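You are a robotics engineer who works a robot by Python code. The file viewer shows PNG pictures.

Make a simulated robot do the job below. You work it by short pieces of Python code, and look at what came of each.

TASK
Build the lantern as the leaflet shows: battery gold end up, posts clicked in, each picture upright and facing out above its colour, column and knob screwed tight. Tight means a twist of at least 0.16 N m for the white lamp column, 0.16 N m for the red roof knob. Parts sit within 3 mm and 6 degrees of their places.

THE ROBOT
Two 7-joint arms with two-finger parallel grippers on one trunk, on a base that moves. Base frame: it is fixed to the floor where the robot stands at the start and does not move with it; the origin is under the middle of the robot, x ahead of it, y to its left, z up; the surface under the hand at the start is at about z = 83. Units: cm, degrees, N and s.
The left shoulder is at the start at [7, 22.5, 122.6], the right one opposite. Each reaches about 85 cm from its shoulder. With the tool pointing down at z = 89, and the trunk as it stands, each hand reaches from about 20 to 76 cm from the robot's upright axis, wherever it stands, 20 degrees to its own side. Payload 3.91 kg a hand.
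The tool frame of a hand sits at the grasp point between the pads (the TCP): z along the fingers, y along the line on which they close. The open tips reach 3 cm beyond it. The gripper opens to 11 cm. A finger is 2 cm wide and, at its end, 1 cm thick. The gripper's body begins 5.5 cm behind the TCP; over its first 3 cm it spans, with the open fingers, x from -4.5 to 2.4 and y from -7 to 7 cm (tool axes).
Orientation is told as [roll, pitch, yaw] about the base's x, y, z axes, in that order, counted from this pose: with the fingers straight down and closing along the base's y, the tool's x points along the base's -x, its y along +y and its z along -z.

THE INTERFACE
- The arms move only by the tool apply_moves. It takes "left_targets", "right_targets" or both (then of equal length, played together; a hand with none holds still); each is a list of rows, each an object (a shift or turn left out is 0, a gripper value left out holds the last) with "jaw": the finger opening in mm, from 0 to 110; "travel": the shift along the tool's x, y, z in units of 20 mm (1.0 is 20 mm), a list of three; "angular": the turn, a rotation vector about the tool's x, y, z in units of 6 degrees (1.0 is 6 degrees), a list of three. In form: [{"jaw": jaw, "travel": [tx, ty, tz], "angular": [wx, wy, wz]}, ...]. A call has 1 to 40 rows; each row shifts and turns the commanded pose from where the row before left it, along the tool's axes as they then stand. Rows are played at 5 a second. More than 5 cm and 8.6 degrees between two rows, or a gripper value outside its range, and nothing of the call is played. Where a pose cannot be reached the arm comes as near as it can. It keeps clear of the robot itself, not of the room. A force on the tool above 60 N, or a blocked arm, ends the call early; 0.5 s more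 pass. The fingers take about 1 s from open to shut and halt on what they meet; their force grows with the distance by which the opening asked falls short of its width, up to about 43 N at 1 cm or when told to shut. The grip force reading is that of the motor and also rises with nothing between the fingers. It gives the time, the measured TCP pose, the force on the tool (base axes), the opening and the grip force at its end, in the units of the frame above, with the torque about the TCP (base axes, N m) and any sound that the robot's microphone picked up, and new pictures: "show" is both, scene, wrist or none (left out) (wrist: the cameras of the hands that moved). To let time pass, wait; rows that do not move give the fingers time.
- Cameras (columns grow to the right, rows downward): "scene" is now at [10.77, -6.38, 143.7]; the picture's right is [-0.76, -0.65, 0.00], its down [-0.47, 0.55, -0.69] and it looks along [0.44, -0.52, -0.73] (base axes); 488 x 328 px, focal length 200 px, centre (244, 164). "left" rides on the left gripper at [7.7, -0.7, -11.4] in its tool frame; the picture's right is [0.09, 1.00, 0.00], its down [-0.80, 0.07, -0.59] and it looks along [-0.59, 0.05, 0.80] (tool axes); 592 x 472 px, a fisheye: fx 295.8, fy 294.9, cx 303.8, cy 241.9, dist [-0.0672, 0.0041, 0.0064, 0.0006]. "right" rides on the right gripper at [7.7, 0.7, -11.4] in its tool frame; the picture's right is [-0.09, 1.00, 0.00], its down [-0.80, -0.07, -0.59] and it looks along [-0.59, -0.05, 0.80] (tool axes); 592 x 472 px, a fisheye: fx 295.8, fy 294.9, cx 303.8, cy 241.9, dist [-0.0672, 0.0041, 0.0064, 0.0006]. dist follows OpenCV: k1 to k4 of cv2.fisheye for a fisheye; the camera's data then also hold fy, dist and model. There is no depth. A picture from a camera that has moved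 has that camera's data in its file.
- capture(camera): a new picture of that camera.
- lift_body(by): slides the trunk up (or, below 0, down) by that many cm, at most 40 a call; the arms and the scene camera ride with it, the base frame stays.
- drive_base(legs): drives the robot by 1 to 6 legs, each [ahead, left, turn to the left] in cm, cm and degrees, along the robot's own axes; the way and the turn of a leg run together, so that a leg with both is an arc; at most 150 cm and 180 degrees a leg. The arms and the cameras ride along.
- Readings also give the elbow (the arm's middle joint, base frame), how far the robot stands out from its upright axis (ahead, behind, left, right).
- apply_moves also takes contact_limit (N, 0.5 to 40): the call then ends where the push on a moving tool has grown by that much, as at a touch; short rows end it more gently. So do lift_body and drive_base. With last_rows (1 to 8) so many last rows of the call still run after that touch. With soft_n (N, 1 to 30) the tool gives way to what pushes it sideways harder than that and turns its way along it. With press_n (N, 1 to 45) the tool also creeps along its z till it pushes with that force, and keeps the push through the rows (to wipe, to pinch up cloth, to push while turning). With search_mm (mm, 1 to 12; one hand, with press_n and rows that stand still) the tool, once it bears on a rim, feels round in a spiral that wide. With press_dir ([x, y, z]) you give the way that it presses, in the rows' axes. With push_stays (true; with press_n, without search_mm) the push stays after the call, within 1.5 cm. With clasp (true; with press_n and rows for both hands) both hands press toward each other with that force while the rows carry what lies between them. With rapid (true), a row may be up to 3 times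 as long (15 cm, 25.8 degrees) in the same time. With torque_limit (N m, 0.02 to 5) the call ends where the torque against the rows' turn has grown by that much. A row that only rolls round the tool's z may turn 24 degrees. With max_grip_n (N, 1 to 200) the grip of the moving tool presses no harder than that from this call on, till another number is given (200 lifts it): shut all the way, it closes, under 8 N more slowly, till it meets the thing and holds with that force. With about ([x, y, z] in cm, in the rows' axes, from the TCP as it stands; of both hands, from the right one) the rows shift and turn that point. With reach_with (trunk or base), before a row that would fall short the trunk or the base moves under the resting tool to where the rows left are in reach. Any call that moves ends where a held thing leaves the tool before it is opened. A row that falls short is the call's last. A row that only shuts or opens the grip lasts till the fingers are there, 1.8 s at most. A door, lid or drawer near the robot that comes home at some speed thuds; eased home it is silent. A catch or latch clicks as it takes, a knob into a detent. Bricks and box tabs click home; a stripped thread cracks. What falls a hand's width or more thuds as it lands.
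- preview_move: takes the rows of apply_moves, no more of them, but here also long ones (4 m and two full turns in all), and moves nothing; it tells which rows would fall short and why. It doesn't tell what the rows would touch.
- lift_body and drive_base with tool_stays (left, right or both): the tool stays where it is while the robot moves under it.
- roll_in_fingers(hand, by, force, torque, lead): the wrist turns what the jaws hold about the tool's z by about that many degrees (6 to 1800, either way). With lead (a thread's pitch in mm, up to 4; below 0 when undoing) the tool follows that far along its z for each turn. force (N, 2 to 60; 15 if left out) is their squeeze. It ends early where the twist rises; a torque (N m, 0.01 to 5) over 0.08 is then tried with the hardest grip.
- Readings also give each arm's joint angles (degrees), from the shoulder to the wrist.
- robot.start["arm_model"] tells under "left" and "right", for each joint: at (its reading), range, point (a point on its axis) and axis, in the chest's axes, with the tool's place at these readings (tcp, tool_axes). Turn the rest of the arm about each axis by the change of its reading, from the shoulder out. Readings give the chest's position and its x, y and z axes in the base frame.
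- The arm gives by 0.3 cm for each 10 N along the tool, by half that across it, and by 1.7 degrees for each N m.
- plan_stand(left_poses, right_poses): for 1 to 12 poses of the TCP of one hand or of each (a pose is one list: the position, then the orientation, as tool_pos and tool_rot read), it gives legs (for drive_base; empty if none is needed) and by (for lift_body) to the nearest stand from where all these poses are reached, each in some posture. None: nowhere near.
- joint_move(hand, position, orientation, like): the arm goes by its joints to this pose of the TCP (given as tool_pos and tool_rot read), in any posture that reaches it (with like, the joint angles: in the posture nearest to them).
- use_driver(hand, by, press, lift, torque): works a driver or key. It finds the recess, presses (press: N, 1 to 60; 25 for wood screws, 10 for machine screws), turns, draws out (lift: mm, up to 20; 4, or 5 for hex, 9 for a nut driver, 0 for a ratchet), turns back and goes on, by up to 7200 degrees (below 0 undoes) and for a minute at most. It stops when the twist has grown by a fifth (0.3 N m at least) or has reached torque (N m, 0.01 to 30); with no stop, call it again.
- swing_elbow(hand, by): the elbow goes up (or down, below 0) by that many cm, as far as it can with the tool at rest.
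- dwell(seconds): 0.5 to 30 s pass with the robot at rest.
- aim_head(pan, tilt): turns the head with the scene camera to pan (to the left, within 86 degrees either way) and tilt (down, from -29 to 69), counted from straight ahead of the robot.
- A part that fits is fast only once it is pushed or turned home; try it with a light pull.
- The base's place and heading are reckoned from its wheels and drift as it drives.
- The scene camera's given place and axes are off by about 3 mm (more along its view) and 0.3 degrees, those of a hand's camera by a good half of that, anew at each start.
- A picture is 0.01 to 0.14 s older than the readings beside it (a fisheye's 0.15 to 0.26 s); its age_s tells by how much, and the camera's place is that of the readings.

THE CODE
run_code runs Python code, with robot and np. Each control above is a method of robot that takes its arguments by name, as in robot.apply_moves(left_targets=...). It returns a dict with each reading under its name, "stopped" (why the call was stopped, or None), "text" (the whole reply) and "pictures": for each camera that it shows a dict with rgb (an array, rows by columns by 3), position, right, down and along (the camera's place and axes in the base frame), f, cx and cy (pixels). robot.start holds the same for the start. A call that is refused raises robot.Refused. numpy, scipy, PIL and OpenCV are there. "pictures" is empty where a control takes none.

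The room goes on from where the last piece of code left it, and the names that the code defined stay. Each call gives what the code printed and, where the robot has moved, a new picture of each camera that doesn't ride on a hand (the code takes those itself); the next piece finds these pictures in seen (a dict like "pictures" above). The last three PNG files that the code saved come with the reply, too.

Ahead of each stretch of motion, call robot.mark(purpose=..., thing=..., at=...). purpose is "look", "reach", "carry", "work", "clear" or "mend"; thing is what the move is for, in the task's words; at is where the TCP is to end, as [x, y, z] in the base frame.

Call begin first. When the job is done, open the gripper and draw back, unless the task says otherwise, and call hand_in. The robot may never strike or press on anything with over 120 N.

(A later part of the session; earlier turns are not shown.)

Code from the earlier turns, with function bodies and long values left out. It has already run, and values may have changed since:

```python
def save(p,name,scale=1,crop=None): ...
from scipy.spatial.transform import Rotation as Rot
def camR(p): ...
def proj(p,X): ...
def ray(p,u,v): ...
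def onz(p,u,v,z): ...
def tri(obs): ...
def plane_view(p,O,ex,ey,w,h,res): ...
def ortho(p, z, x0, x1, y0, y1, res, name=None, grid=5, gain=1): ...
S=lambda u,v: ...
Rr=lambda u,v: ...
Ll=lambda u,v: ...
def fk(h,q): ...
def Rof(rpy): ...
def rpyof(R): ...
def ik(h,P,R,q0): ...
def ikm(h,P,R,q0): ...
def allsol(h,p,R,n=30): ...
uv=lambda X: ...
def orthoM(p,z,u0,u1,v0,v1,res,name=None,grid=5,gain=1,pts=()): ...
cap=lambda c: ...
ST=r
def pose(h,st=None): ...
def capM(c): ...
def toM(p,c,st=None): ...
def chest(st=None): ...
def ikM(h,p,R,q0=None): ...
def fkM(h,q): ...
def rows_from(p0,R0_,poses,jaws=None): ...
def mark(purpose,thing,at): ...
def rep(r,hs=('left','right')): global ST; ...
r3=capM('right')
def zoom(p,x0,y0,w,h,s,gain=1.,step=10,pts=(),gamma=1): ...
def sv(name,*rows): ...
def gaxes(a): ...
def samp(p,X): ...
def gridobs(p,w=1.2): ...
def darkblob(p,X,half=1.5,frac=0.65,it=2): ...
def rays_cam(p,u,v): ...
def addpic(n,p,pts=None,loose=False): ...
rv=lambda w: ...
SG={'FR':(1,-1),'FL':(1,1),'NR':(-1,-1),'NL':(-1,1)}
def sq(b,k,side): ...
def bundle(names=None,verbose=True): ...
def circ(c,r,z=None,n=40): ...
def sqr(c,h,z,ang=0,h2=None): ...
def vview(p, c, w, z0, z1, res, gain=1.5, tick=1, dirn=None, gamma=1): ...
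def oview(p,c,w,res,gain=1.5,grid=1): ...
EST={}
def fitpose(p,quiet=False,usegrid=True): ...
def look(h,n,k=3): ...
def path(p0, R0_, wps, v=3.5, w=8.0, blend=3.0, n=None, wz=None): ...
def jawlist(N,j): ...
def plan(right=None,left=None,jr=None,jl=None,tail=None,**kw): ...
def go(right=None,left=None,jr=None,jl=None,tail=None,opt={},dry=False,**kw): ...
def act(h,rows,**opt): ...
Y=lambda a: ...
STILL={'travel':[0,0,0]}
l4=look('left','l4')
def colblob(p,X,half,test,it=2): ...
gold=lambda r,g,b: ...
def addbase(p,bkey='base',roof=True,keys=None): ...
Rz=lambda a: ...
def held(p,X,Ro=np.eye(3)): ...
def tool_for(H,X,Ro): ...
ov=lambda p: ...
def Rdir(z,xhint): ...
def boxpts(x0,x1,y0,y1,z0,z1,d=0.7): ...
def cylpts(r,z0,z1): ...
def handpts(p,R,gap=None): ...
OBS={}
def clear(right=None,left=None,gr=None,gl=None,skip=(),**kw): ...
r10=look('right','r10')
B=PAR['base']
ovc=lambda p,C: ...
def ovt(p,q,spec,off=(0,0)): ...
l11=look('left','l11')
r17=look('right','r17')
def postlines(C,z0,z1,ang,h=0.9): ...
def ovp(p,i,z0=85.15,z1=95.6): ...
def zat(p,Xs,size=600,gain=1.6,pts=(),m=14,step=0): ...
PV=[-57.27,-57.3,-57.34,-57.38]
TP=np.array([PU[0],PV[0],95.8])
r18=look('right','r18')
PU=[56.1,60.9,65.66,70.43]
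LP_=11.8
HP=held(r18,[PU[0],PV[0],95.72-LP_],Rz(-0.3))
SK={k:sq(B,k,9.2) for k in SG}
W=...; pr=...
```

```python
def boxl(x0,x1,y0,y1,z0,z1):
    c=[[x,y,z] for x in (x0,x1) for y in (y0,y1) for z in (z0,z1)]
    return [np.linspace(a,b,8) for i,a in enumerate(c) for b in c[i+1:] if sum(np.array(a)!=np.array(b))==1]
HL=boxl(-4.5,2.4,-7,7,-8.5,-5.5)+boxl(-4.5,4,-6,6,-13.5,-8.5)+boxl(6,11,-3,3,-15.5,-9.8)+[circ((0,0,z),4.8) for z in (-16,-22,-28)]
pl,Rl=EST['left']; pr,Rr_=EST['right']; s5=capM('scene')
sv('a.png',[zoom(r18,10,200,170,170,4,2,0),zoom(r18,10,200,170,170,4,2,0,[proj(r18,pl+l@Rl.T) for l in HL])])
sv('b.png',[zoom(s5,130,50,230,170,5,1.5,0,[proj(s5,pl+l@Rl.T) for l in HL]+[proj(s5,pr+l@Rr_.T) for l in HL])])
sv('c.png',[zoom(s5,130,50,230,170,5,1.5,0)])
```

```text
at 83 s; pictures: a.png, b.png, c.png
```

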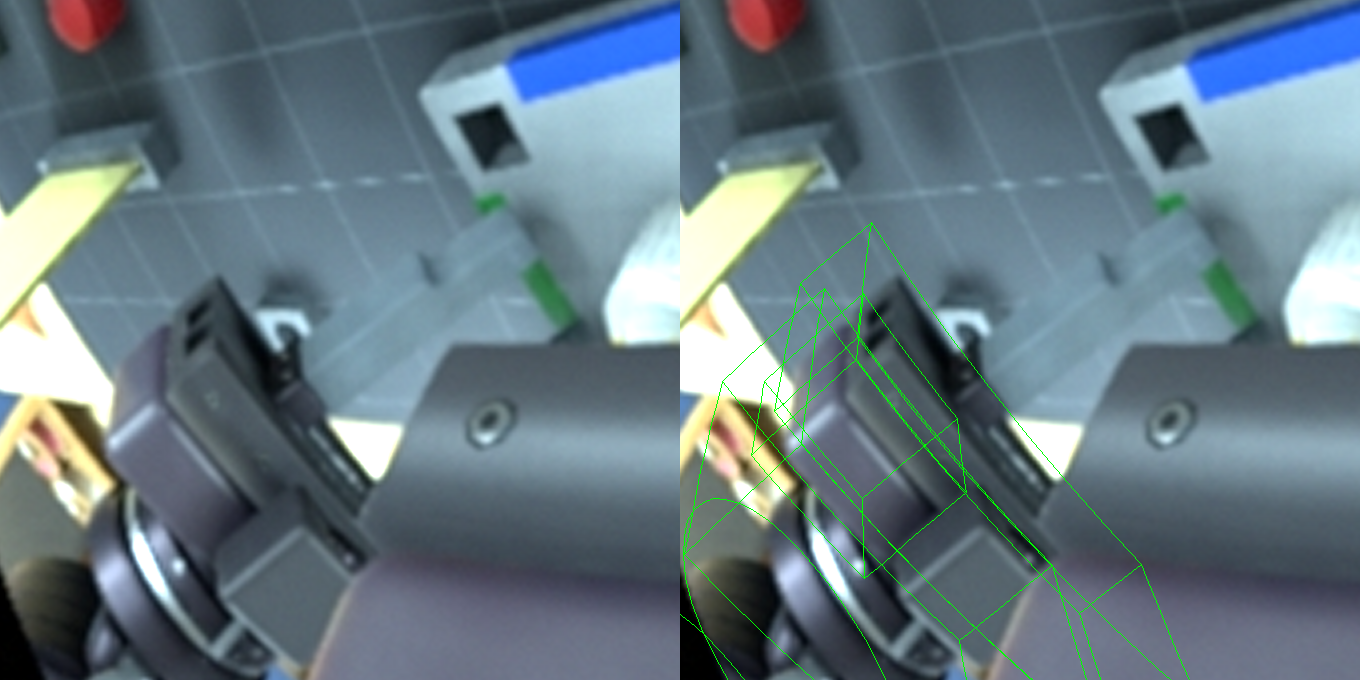

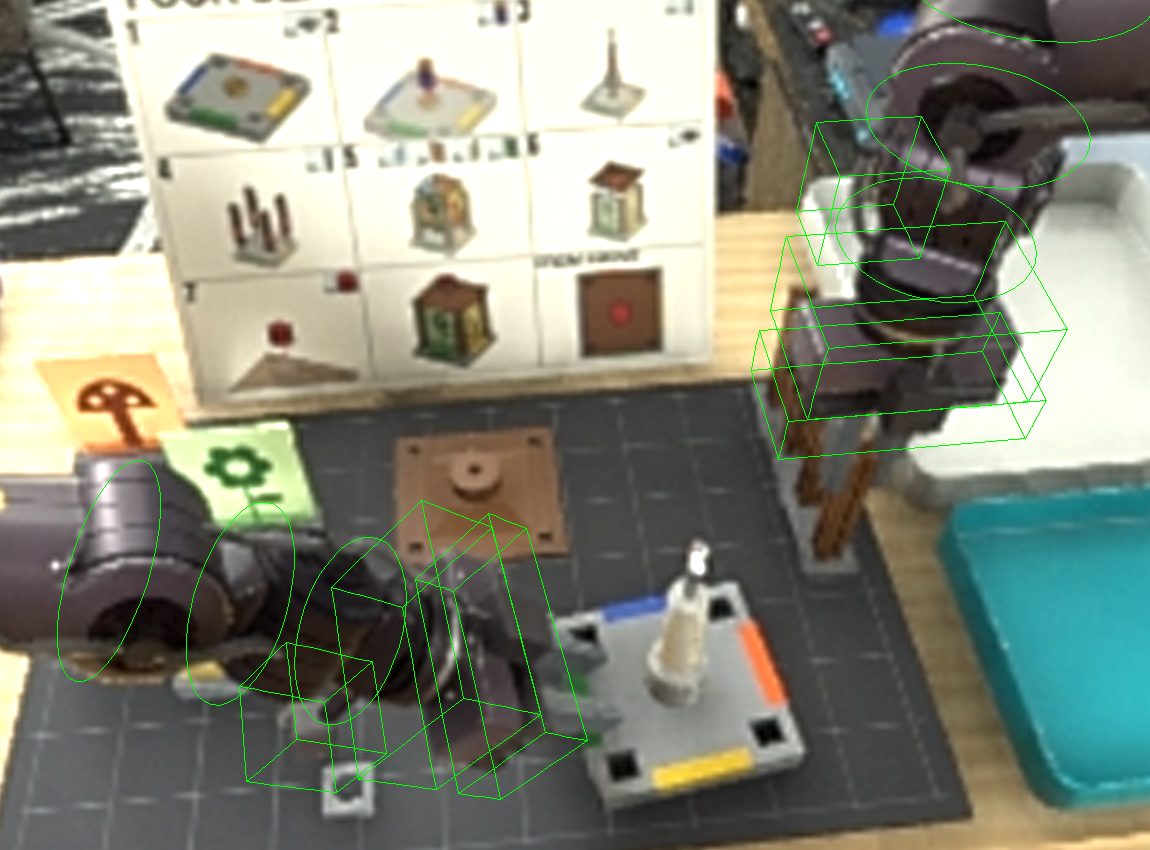

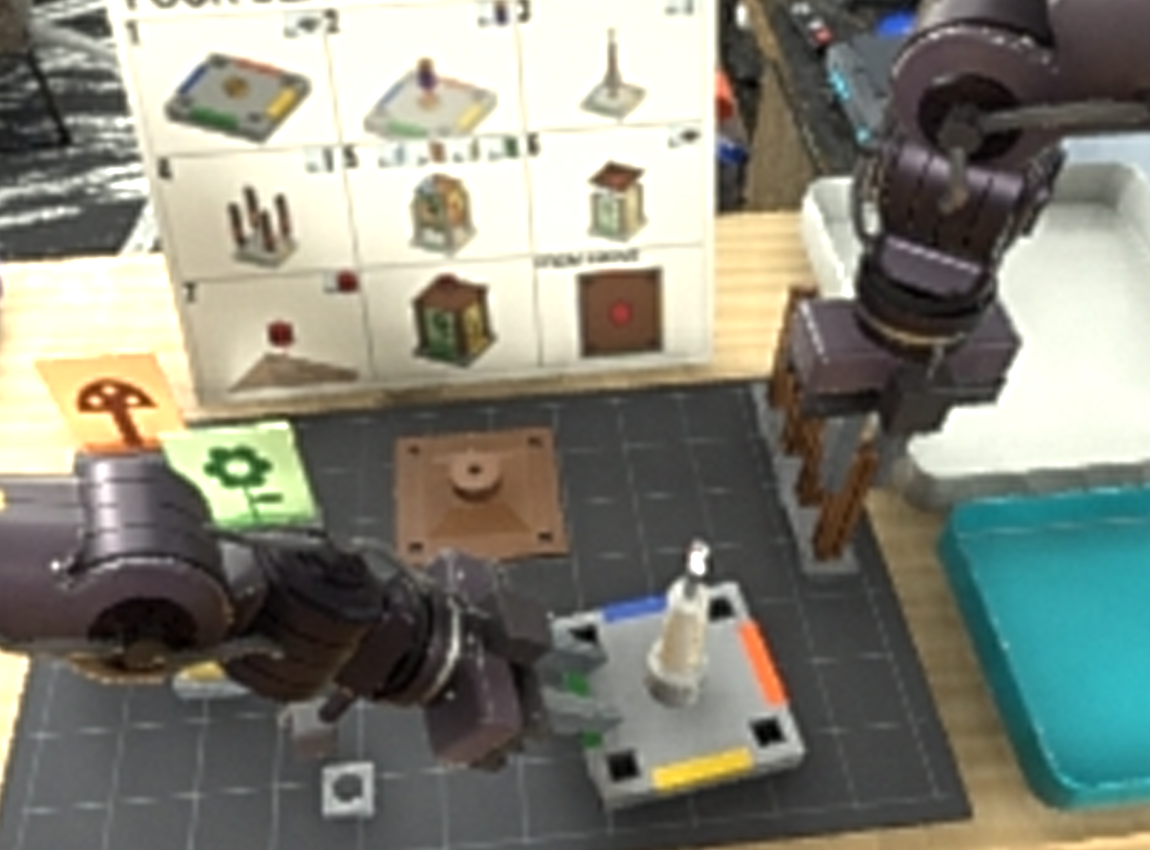

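```python
BODY=np.vstack([boxpts(-2.4,2.4,-6,6,-8.5,-5.5),boxpts(-4.5,-2.4,-2.3,2.3,-10.5,-5.5),boxpts(-3,3,-5.8,5.8,-13.5,-8.5),cylpts(4.5,-28,-13.5),boxpts(6,11,-3,3,-15.5,-9.8)])
Ro=Rz(B[3]); s=SK['NL']; pr,Rr_=EST['right']
W=[(pr+[0,0,4.8],Rr_),tool_for(HP,[41.5,-51,88.7],Ro),tool_for(HP,s+[0,0,2.5],Ro),tool_for(HP,s+[0,0,0.6],Ro)]
clear(W+[tool_for(HP,s+[0,0,-1.8],Ro)],skip=('post0',),gr=3)
mark('carry','post',W[-1][0])
go(W,v=2.8,blend=[2,4,1.2])
r19=look('right','r19'); l12=look('left','l12'); rep(ST,('left',))
def heldpost(q,H,L0=0.):
    C=q['ep']+q['eR']@H[0]; Ro=q['eR']@H[1]
    return [C+l@Ro.T for l in postlines((0,0),L0,LP_,0)]
def sockl(k,b=None): b=B if b is None else b; return [sqr(sq(b,k,9.2),0.94,b[2],b[3])]
def viewpost(q,l,k,L0=0.):
    ls=heldpost(q,HP,L0)+sockl(k); s=SK[k]; bb=[s+[a,b,z] for a in (-1,1) for b in (-1,1) for z in (0,2.5)]
    print('post foot',(q['ep']+q['eR']@HP[0]-s).round(2),'lean',Rot.from_matrix(Rz(-B[3])@q['eR']@HP[1]).as_rotvec(degrees=True).round(2))
    sv('a.png',[zat(p,bb,560,1.6,(),8) for p in (q,l)],[zat(p,bb,560,1.6,[proj(p,x) for x in ls],8) for p in (q,l)])
viewpost(r19,l12,'NL')
```

```text
clearances of 12 {'hands': (1.5, 11), 'r:post1': (2.8, 0), 'r:col': (2.0, 11)}
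right qmin [ 115.   23. -127.   93.  -70.   12.  -38.    0.] qmax [ 127.   44. -117.  127.  -63.   21.   -3.    0.]
14 rows; every row is in reach
right p [ 41.22 -40.63  98.35] rpy [  -0.2    0.  -172.6] F [-0.3 -0.  -1. ] T [-0.01 -0.01 -0.02] gap 1.74 gf 42.5 q [ 118   24 -114  122  -66   15   -2]
t 86.8 stopped: None ["right joints allow a turn about the tool's z of: [170.0, -180.0]"]
r19 15 grid obs
r19 est [ 41.39 -40.59  98.31] [  -0.01    0.07 -172.67] read [ 41.22 -40.63  98.35] n 15 cmd [ 41.43 -40.69  98.32]
l12 12 grid obs
l12 est [ 45.89 -38.06  88.6 ] [  0.29 -45.76 -82.78] read [ 45.94 -37.98  88.61] n 12 cmd [ 45.91 -38.07  88.6 ]
left p [ 45.94 -37.98  88.61] rpy [  0.1 -45.6 -82.8] F [ 0.1  0.6 12. ] T [-0.18  0.12  0.03] gap 3.03 gf 0.0 q [  93   35 -125  113  -12   -2   77]
t 86.8 stopped: None ["right joints allow a turn about the tool's z of: [170.0, -180.0]"]
post foot [-0.06  0.06  0.59] lean [-0.19  0.14  0.04]
at 87 s; pictures: scene, a.png
```

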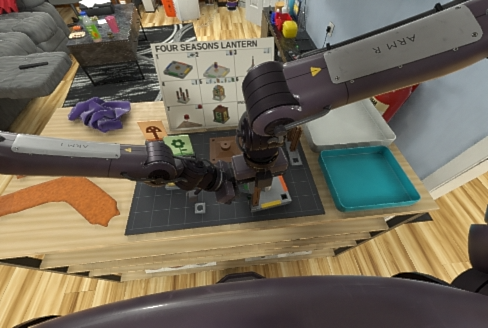

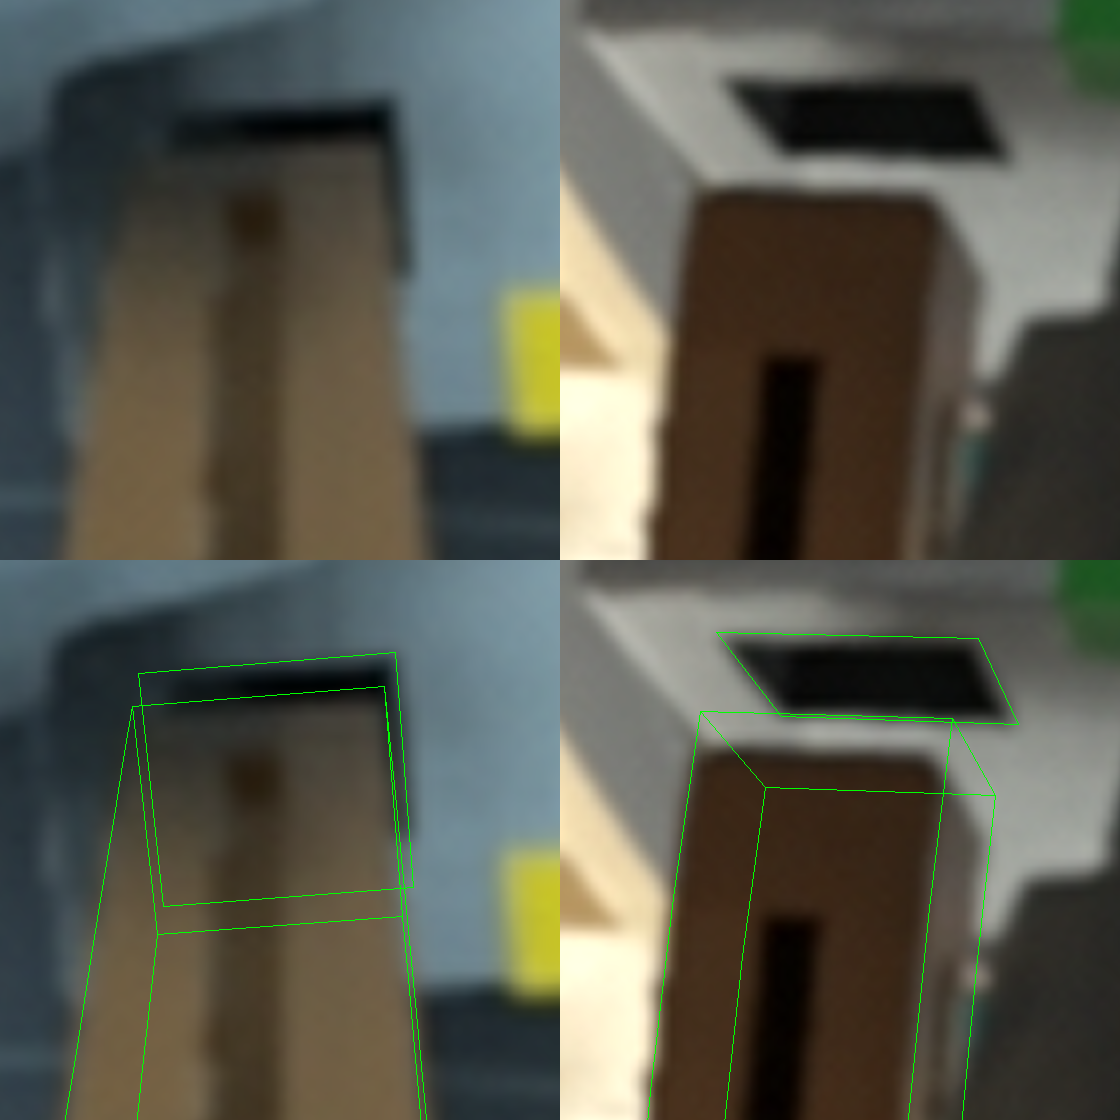

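```python
LP_=11.5
HP=held(r18,[PU[0]-0.04,PV[0],95.72-LP_],Rz(-0.3))
W=[tool_for(HP,s+[0,0,0.3],Ro),tool_for(HP,s+[0,0,-1.2],Ro)]
mark('work','post',W[-1][0])
go(W,v=0.45,blend=0.1,opt=dict(contact_limit=6))
r20=look('right','r20'); l13=look('left','l13'); viewpost(r20,l13,'NL')
```

```text
7 rows; every row is in reach
right p [ 41.32 -40.6   96.46] rpy [  -0.1   -0.3 -172.7] F [-1.3 -0.5  4.4] T [-0.08  0.2   0.02] gap 1.74 gf 42.8 q [ 116   24 -116  121  -65   13   -3]
t 88.3 stopped: None ["right joints allow a turn about the tool's z of: [180.0, -180.0]"]
r20 10 grid obs
r20 est [ 41.54 -40.71  96.57] [  -0.01   -0.17 -172.73] read [ 41.32 -40.6   96.46] n 10 cmd [ 41.47 -40.68  96.22]
l13 12 grid obs
l13 est [ 45.88 -38.07  88.59] [  0.32 -45.72 -82.78] read [ 45.78 -38.16  88.64] n 12 cmd [ 45.89 -38.06  88.6 ]
post foot [-0.   -0.08 -0.85] lean [-0.19  0.39 -0.02]
at 88 s; pictures: scene, a.png
```

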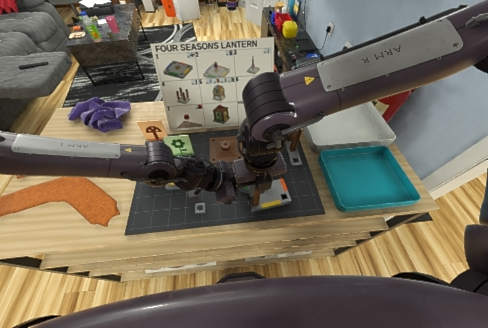

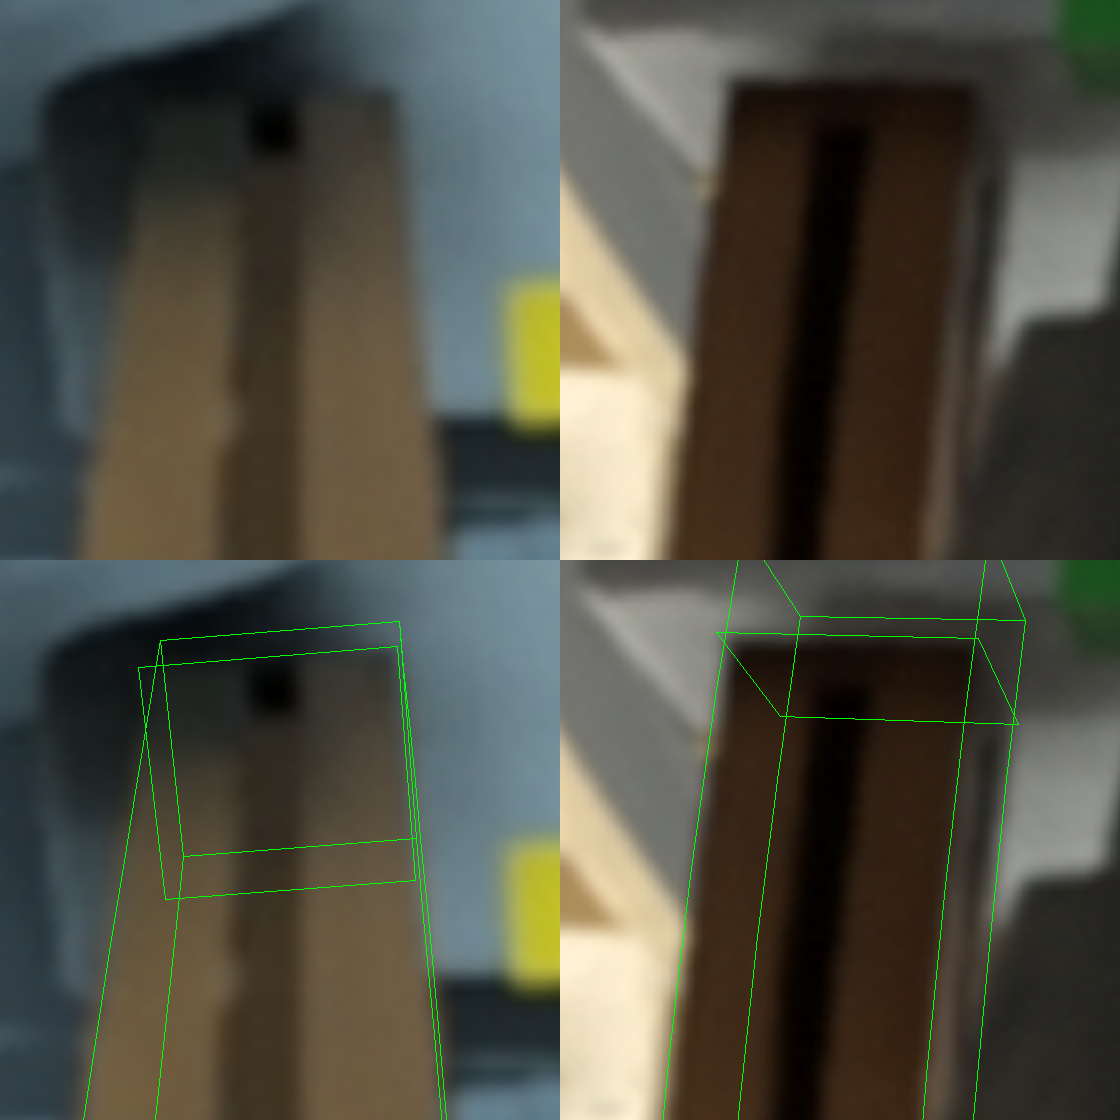

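```python
act('right',[STILL]*6,press_n=25)
r21=look('right','r21'); l14=look('left','l14'); viewpost(r21,l14,'NL'); rep(ST,('left',))
```

```text
right p [ 41.2  -40.75  96.36] rpy [  -0.1    0.  -172.7] F [-4.5 -4.7 25.3] T [-0.09  0.21  0.  ] gap 1.74 gf 42.8 q [ 115   23 -116  121  -65   12   -3]
t 89.7 stopped: None ["right joints allow a turn about the tool's z of: [180.0, -180.0]", 'heard: snap']
r21 11 grid obs
r21 est [ 41.47 -40.71  96.34] [   0.03   -0.03 -172.73] read [ 41.2  -40.75  96.36] n 11 cmd [ 41.54 -40.71  96.57]
l14 11 grid obs
l14 est [ 45.73 -38.09  88.59] [  0.36 -45.81 -82.82] read [ 45.68 -37.99  88.64] n 11 cmd [ 45.88 -38.07  88.59]
post foot [-0.05 -0.08 -1.08] lean [-0.23  0.24 -0.02]
left p [ 45.68 -37.99  88.64] rpy [  0.2 -45.7 -82.8] F [-0.1 -0.8 12.8] T [-0.19  0.14  0.01] gap 3.01 gf 0.3 q [  92   35 -125  112  -12   -2   77]
t 89.7 stopped: None ["right joints allow a turn about the tool's z of: [180.0, -180.0]", 'heard: snap']
at 90 s; pictures: scene, a.png
```

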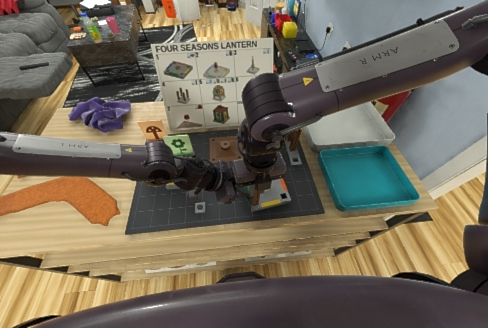

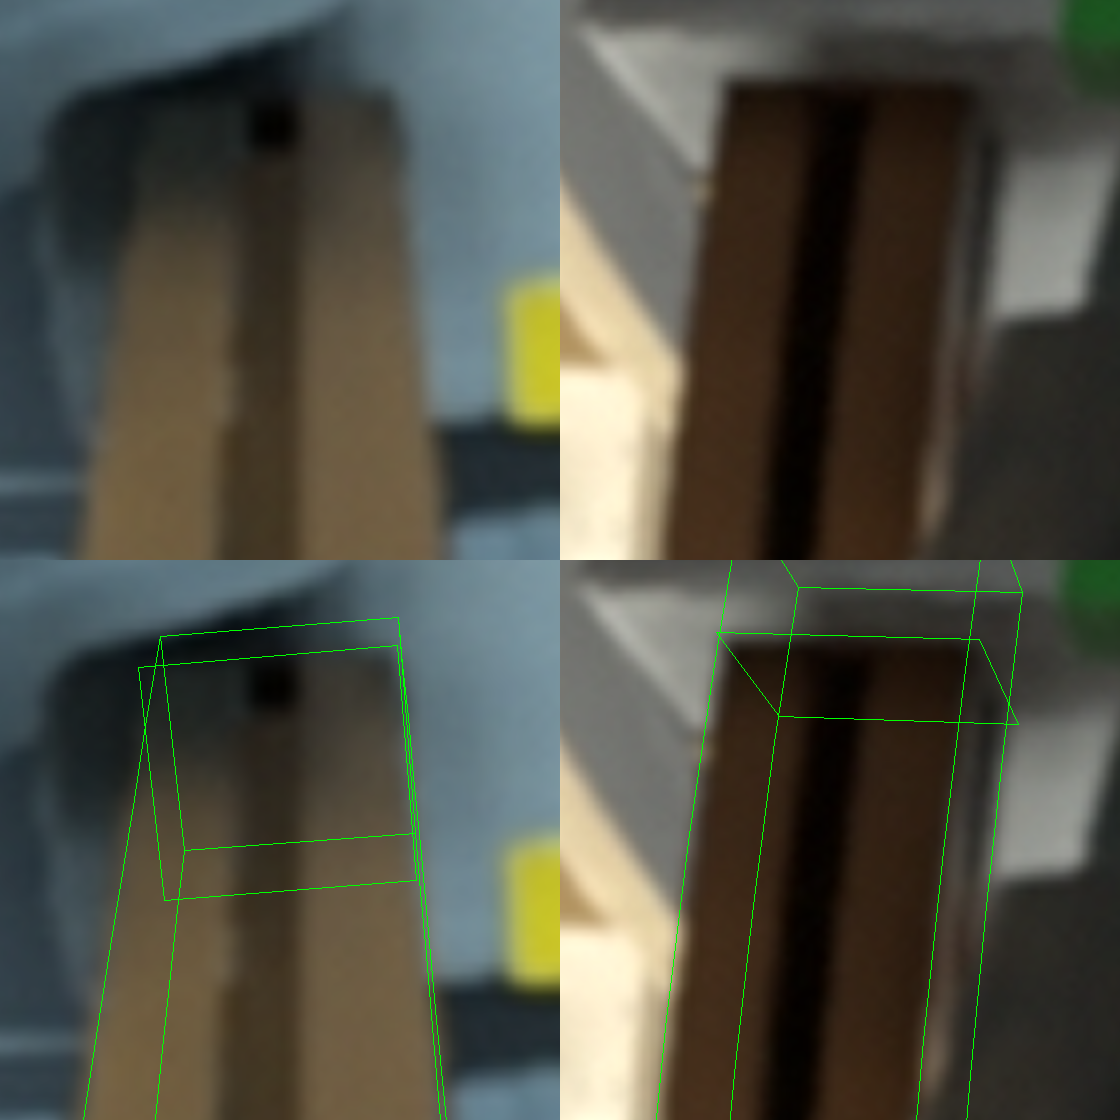

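```python
act('right',[{'travel':[0,0,-0.06]},{'travel':[0,0,-0.06]},STILL,STILL,STILL]); rep(ST,('left',))
r22=look('right','r22'); l15=look('left','l15'); viewpost(r22,l15,'NL')
```

```text
right p [ 41.2  -40.75  96.36] rpy [  -0.1    0.  -172.8] F [-4.3 -2.3 16.1] T [-0.07  0.16 -0.09] gap 1.74 gf 43.0 q [ 115   24 -116  121  -65   12   -3]
t 90.8 stopped: None ["right joints allow a turn about the tool's z of: [180.0, -180.0]"]
left p [ 45.69 -38.13  88.61] rpy [  0.2 -45.6 -82.8] F [-0.8 -0.3 10.2] T [-0.15  0.14 -0.03] gap 3.01 gf 0.1 q [  92   35 -125  112  -12   -2   77]
t 90.8 stopped: None ["right joints allow a turn about the tool's z of: [180.0, -180.0]"]
r22 11 grid obs
r22 est [ 41.48 -40.71  96.34] [   0.     -0.06 -172.82] read [ 41.2  -40.75  96.36] n 11 cmd [ 41.47 -40.71  96.34]
l15 12 grid obs
l15 est [ 45.81 -38.1   88.6 ] [  0.28 -45.68 -82.72] read [ 45.69 -38.13  88.61] n 12 cmd [ 45.73 -38.09  88.59]
post foot [-0.04 -0.07 -1.08] lean [-0.2   0.27 -0.11]
at 91 s; pictures: scene, a.png
```

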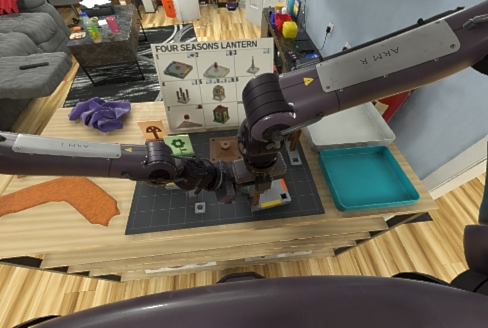

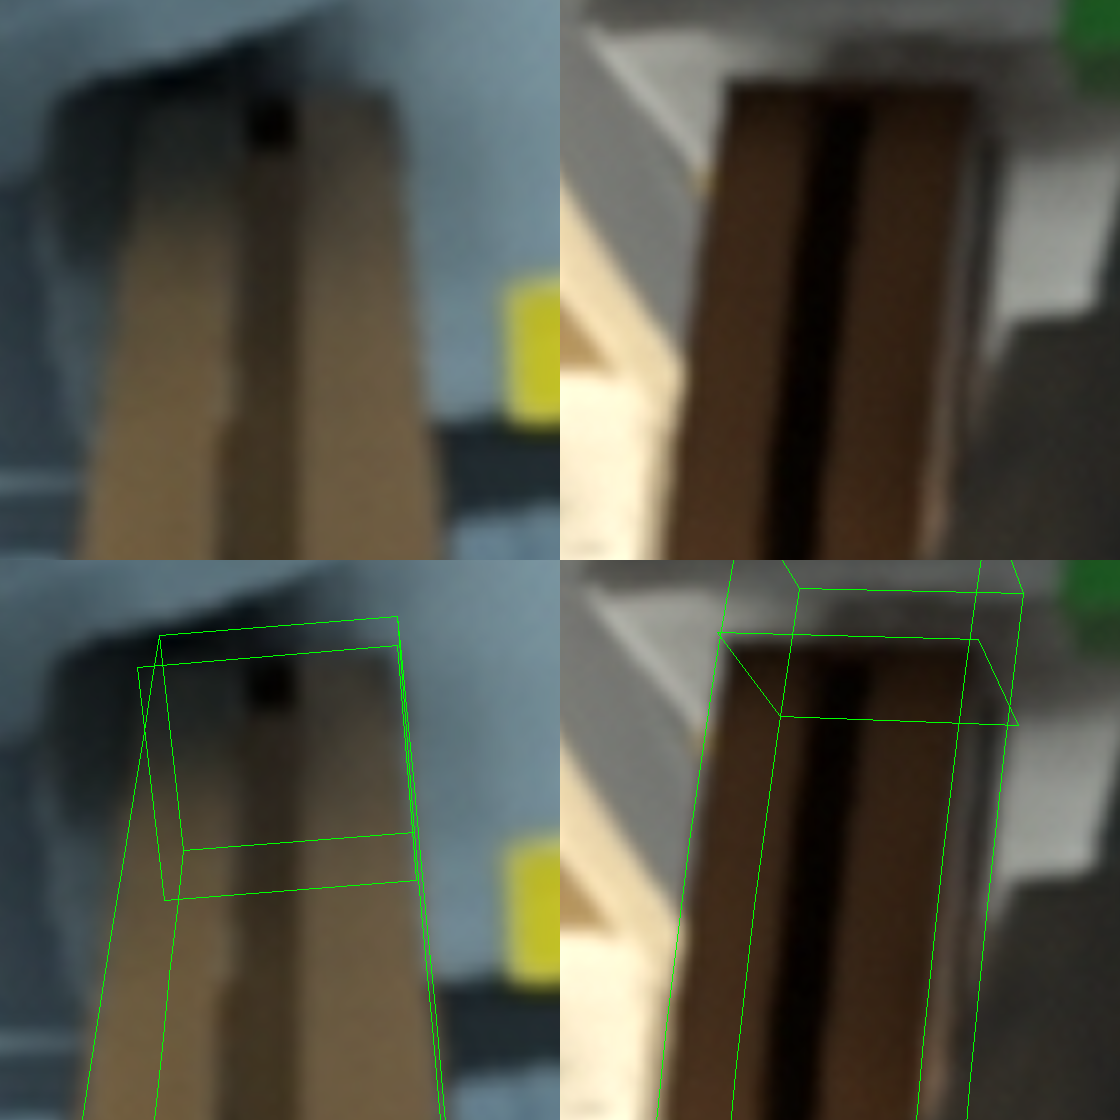

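```python
act('right',[{'travel':[0,0,-0.16]},{'travel':[0,0,-0.115]},STILL,STILL]); rep(ST,('left',))
r22=look('right','r22'); l15=look('left','l15'); viewpost(r22,l15,'NL')
```

```text
right p [ 41.21 -40.76  96.36] rpy [  -0.1    0.  -172.8] F [-3.1 -1.6  3.2] T [ 0.01  0.08 -0.08] gap 1.74 gf 42.7 q [ 115   24 -116  121  -65   12   -3]
t 91.7 stopped: None ["right joints allow a turn about the tool's z of: [180.0, -180.0]"]
left p [ 45.72 -38.08  88.61] rpy [  0.1 -45.6 -82.8] F [ 0.2  0.2 11.1] T [-0.18  0.1  -0.03] gap 3.01 gf 0.1 q [  93   35 -125  113  -12   -2   77]
t 91.7 stopped: None ["right joints allow a turn about the tool's z of: [180.0, -180.0]"]
r22 11 grid obs
r22 est [ 41.48 -40.71  96.35] [  -0.02   -0.07 -172.82] read [ 41.21 -40.76  96.36] n 11 cmd [ 41.48 -40.71  96.34]
l15 11 grid obs
l15 est [ 45.87 -38.13  88.59] [  0.29 -45.74 -82.77] read [ 45.72 -38.08  88.61] n 11 cmd [ 45.81 -38.1   88.6 ]
post foot [-0.04 -0.07 -1.08] lean [-0.18  0.29 -0.11]
at 92 s; pictures: scene, a.png
```

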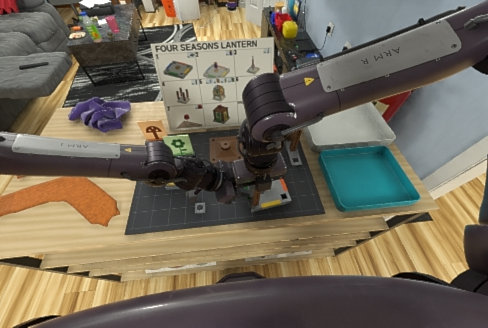

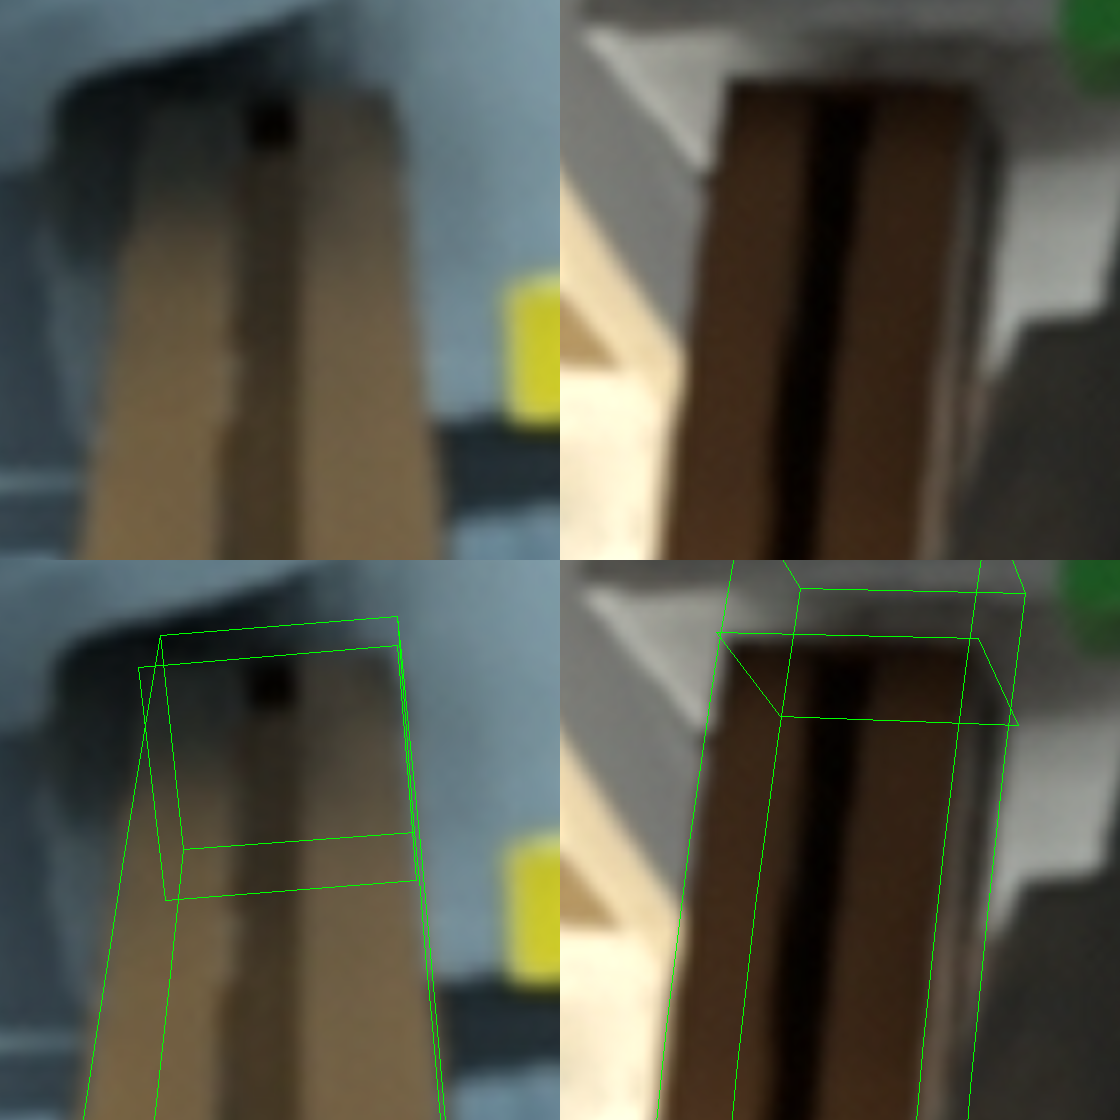

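```python
act('right',[{'travel':[0,0,-0.15]},STILL,STILL]); rep(ST,('left',))
r22=look('right','r22'); l15=look('left','l15'); viewpost(r22,l15,'NL')
```

```text
right p [ 41.2  -40.76  96.36] rpy [  -0.1    0.  -172.8] F [-2.   0.3 -4.9] T [0.05 0.22 0.  ] gap 1.74 gf 42.8 q [ 115   24 -116  122  -66   12   -3]
t 92.5 stopped: None ["right joints allow a turn about the tool's z of: [180.0, -180.0]"]
left p [ 45.76 -38.05  88.54] rpy [  0.1 -45.6 -82.8] F [-0.1  0.4 11.1] T [-0.17  0.1  -0.01] gap 3.01 gf 0.0 q [  93   35 -125  113  -12   -2   77]
t 92.5 stopped: None ["right joints allow a turn about the tool's z of: [180.0, -180.0]"]
r22 11 grid obs
r22 est [ 41.47 -40.71  96.34] [  -0.01    0.01 -172.82] read [ 41.2  -40.76  96.36] n 11 cmd [ 41.48 -40.71  96.35]
l15 13 grid obs
l15 est [ 45.89 -38.06  88.6 ] [  0.29 -45.74 -82.77] read [ 45.76 -38.05  88.54] n 13 cmd [ 45.87 -38.13  88.59]
post foot [-0.04 -0.07 -1.09] lean [-0.19  0.21 -0.11]
at 93 s; pictures: scene, a.png
```

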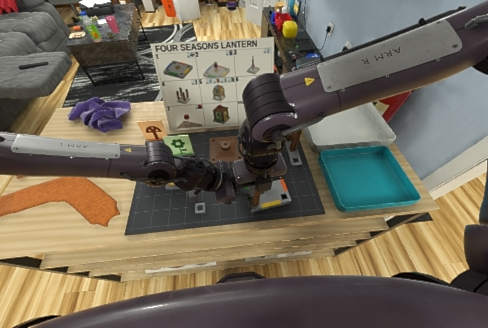

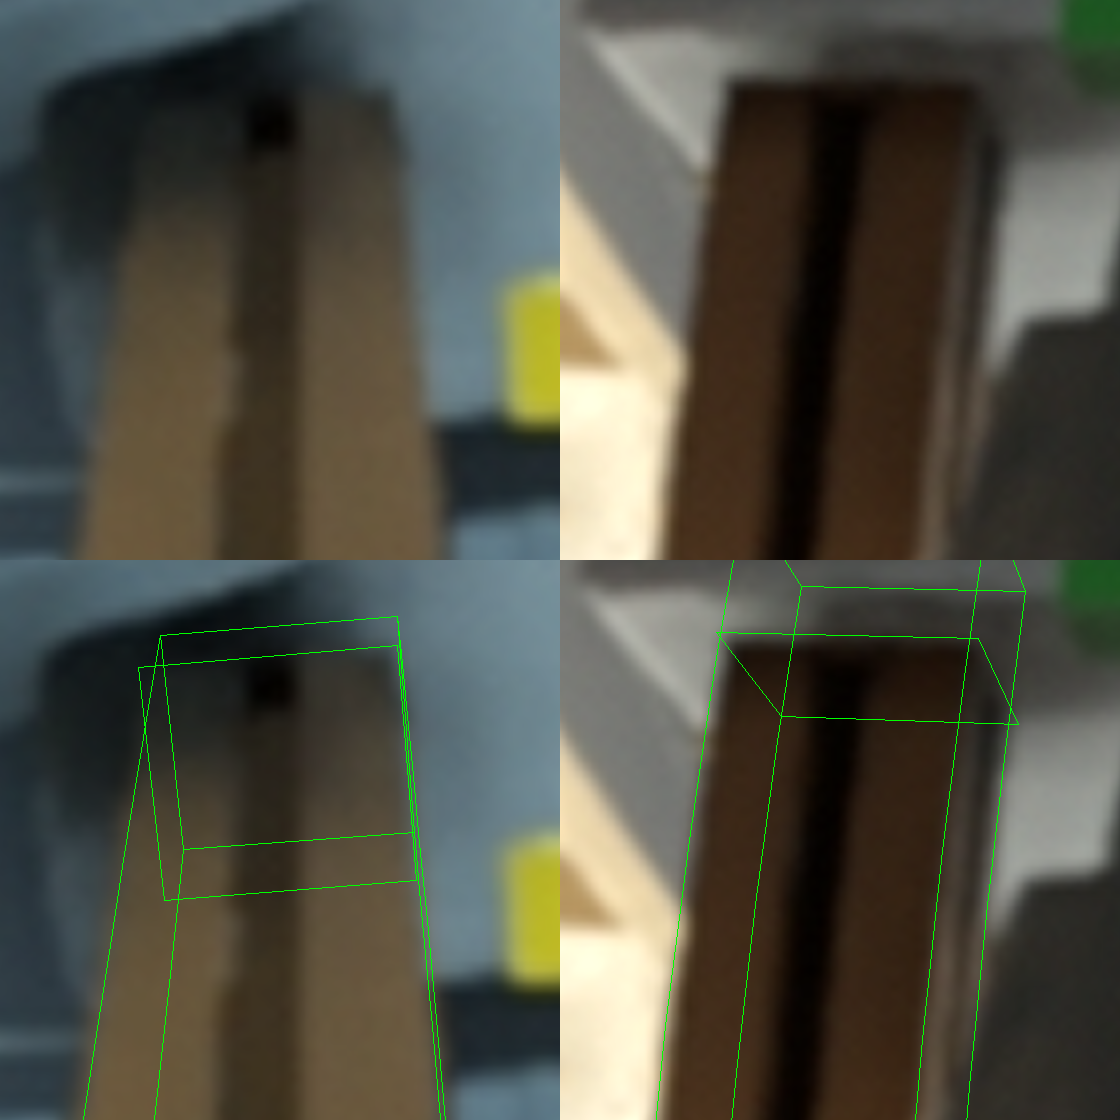

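```python
cnt=[30]
def lk(h):
    cnt[0]+=1; return look(h,h[0]+str(cnt[0]))
def placed(k,i):
    OBS.pop('post%d'%i,None); OBS[k]=boxpts(-.9,.9,-.9,.9,86,97.2)@Rz(B[3]).T+SK[k]*[1,1,0]
def to_post(i,via,yaw=179.5):
    mark('clear','post',EST['right'][0]); act('right',[{'jaw':31}]); lk('right')
    pr,Rr_=EST['right']
    W=[(pr+[0,0,7],Rr_)]+[(list(v_)+[103.5],Y(184)) for v_ in via]+[([PU[i],PV[i],103],Y(yaw)),([PU[i],PV[i],100.3],Y(yaw))]
    clear(W,v=3.3,blend=2); mark('reach','post',W[-1][0]); go(W,v=3.3,blend=2)
    p=lk('right'); sv('a.png',[zat(p,[(PU[i],PV[i],84),(PU[i],PV[i],97)],600,1.8,ovp(p,i,z1=95.75))]); save(p,'b.png',1.5)
    return p
placed('NL',0)
p=to_post(1,[(42,-49)])
```

```text
right p [ 41.15 -40.63  96.33] rpy [  -0.1    0.  -172.8] F [ 0.  -0.4  0.1] T [ 0.01  0.03 -0.01] gap 3.11 gf 0.0 q [ 115   24 -115  122  -66   12   -2]
t 94.2 stopped: None ["right joints allow a turn about the tool's z of: [180.0, -180.0]"]
r31 10 grid obs
r31 est [ 41.42 -40.66  96.31] [   0.03    0.08 -172.81] read [ 41.15 -40.63  96.33] n 10 cmd [ 41.47 -40.71  96.34]
clearances of 14 {'hands': (1.5, 0), 'r:col': (3.0, 6), 'r:NL': (0.6, 0), 'r:post1': (1.0, 13), 'r:post2': (2.8, 13)}
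right qmin [ 117.   23. -130.   80.  -71.   15.  -44.    0.] qmax [ 132.   39. -117.  126.  -63.   30.   -2.    0.]
14 rows; every row is in reach
right p [ 60.79 -57.41 100.48] rpy [ -0.2  -0.1 179.4] F [ 0.3 -0.6 -0.1] T [-0.03 -0.02  0.03] gap 3.11 gf 0.0 q [ 119   30 -130   82  -69   28  -42]
t 97.4 stopped: None ["right joints allow a turn about the tool's z of: [220.0, -140.0]"]
r32 34 grid obs
r32 est [ 60.97 -57.42 100.53] [ -0.17   0.19 179.5 ] read [ 60.79 -57.41 100.48] n 34 cmd [ 60.9 -57.3 100.3]
at 97 s; pictures: scene, a.png, b.png
```

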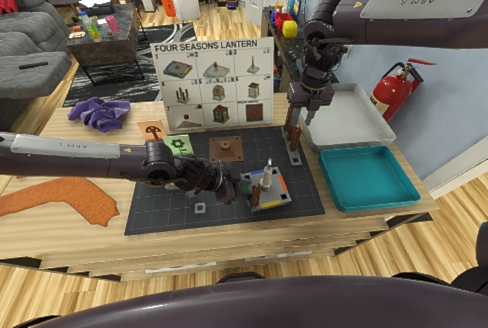

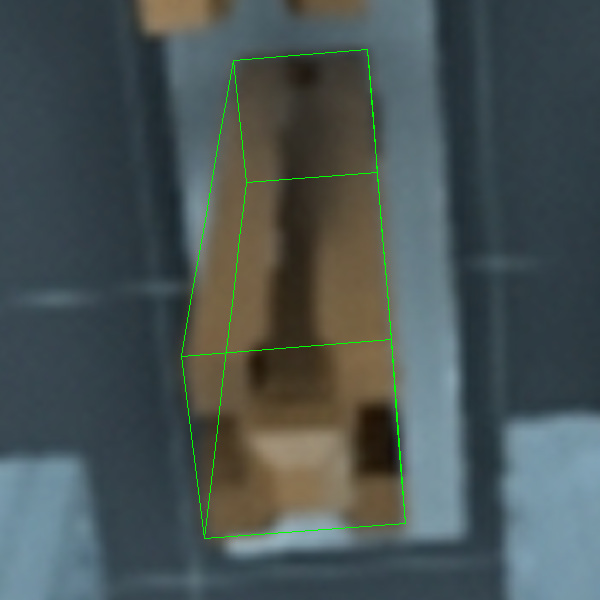

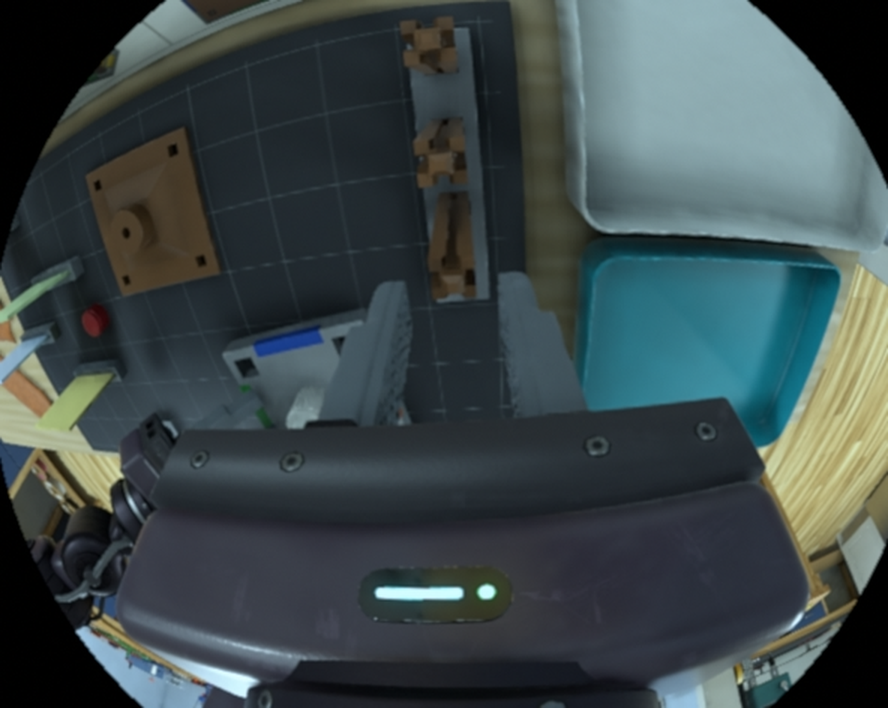

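```python
def take_post(i,k,via):
    global HP,q_,l_
    TP=np.array([PU[i],PV[i],95.85]); mark('reach','post',TP)
    go([(TP,Y(179.5))],v=2,tail={'right':[{'jaw':0}]})
    g=lk('right'); sv('b.png',[zat(g,[(PU[i],PV[i],84),(PU[i],PV[i],98)],600,1.8,ovp(g,i,z1=95.75),20)])
    assert 1.65<ST['right_finger_gap']<1.85
    HP=held(g,[PU[i]-0.02,PV[i],95.72-LP_],Rz(-0.3))
    HP=(np.array([HP[0][0],0,HP[0][2]]),HP[1]); print('in hand',HP[0].round(2))
    s=SK[k]; pr,Rr_=EST['right']
    W=[(pr+[0,0,4.5],Rr_)]+[tool_for(HP,list(v_)+[88.7],Rz(B[3]*.6)) for v_ in via]+[tool_for(HP,s+[0,0,2.7],Ro),tool_for(HP,s+[0,0,0.7],Ro)]
    clear(W,skip=('post%d'%i,),v=2.8,blend=1.8); mark('carry','post',W[-1][0]); go(W,v=2.8,blend=1.8)
    q_=lk('right'); l_=lk('left'); addbase(q_,roof=False); viewpost(q_,l_,k)
take_post(1,'NR',[])
```

```text
5 rows; every row is in reach
right p [ 60.72 -57.27  95.71] rpy [ -0.2   0.  179.4] F [0.6 0.5 2. ] T [-0.02  0.02  0.01] gap 1.75 gf 43.4 q [ 112   31 -127   82  -67   22  -42]
t 99.5 stopped: None ["right joints allow a turn about the tool's z of: [220.0, -140.0]"]
r33 26 grid obs
r33 est [ 60.9  -57.3   95.77] [ -0.16   0.17 179.49] read [ 60.72 -57.27  95.71] n 26 cmd [ 60.9  -57.3   95.85]
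in hand [-0.05  0.   11.55]
clearances of 11 {'hands': (10.0, 10), 'r:post2': (2.6, 0), 'r:col': (3.3, 8)}
right qmin [ 111.   31. -127.   79.  -70.   13.  -44.    0.] qmax [ 126.   41. -122.  126.  -68.   25.  -17.    0.]
11 rows; every row is in reach
right p [ 42.54 -49.82  98.27] rpy [   0.1   -0.3 -172.9] F [-0.6  0.4 -0.6] T [-0.03  0.04  0.01] gap 1.75 gf 43.1 q [ 120   42 -118  126  -71   13  -17]
t 102.1 stopped: None ["right joints allow a turn about the tool's z of: [190.0, -160.0]"]
r34 15 grid obs
r34 est [ 42.64 -49.81  98.34] [   0.1    -0.26 -172.91] read [ 42.54 -49.82  98.27] n 15 cmd [ 42.61 -49.84  98.18]
l35 13 grid obs
l35 est [ 45.9  -38.15  88.6 ] [  0.28 -45.8  -82.81] read [ 45.76 -38.08  88.65] n 13 cmd [ 45.89 -38.06  88.6 ]
   FR [-0.   -0.05] 1.86 True   FL [-0.03 -0.03] 1.89 True   NR [-0.09  0.04] 1.8 False   NL [-0.84 -0.11] 1.31 False
post foot [-0.06 -0.04  0.87] lean [-0.26  0.43  0.06]
at 102 s; pictures: scene, b.png, a.png
```

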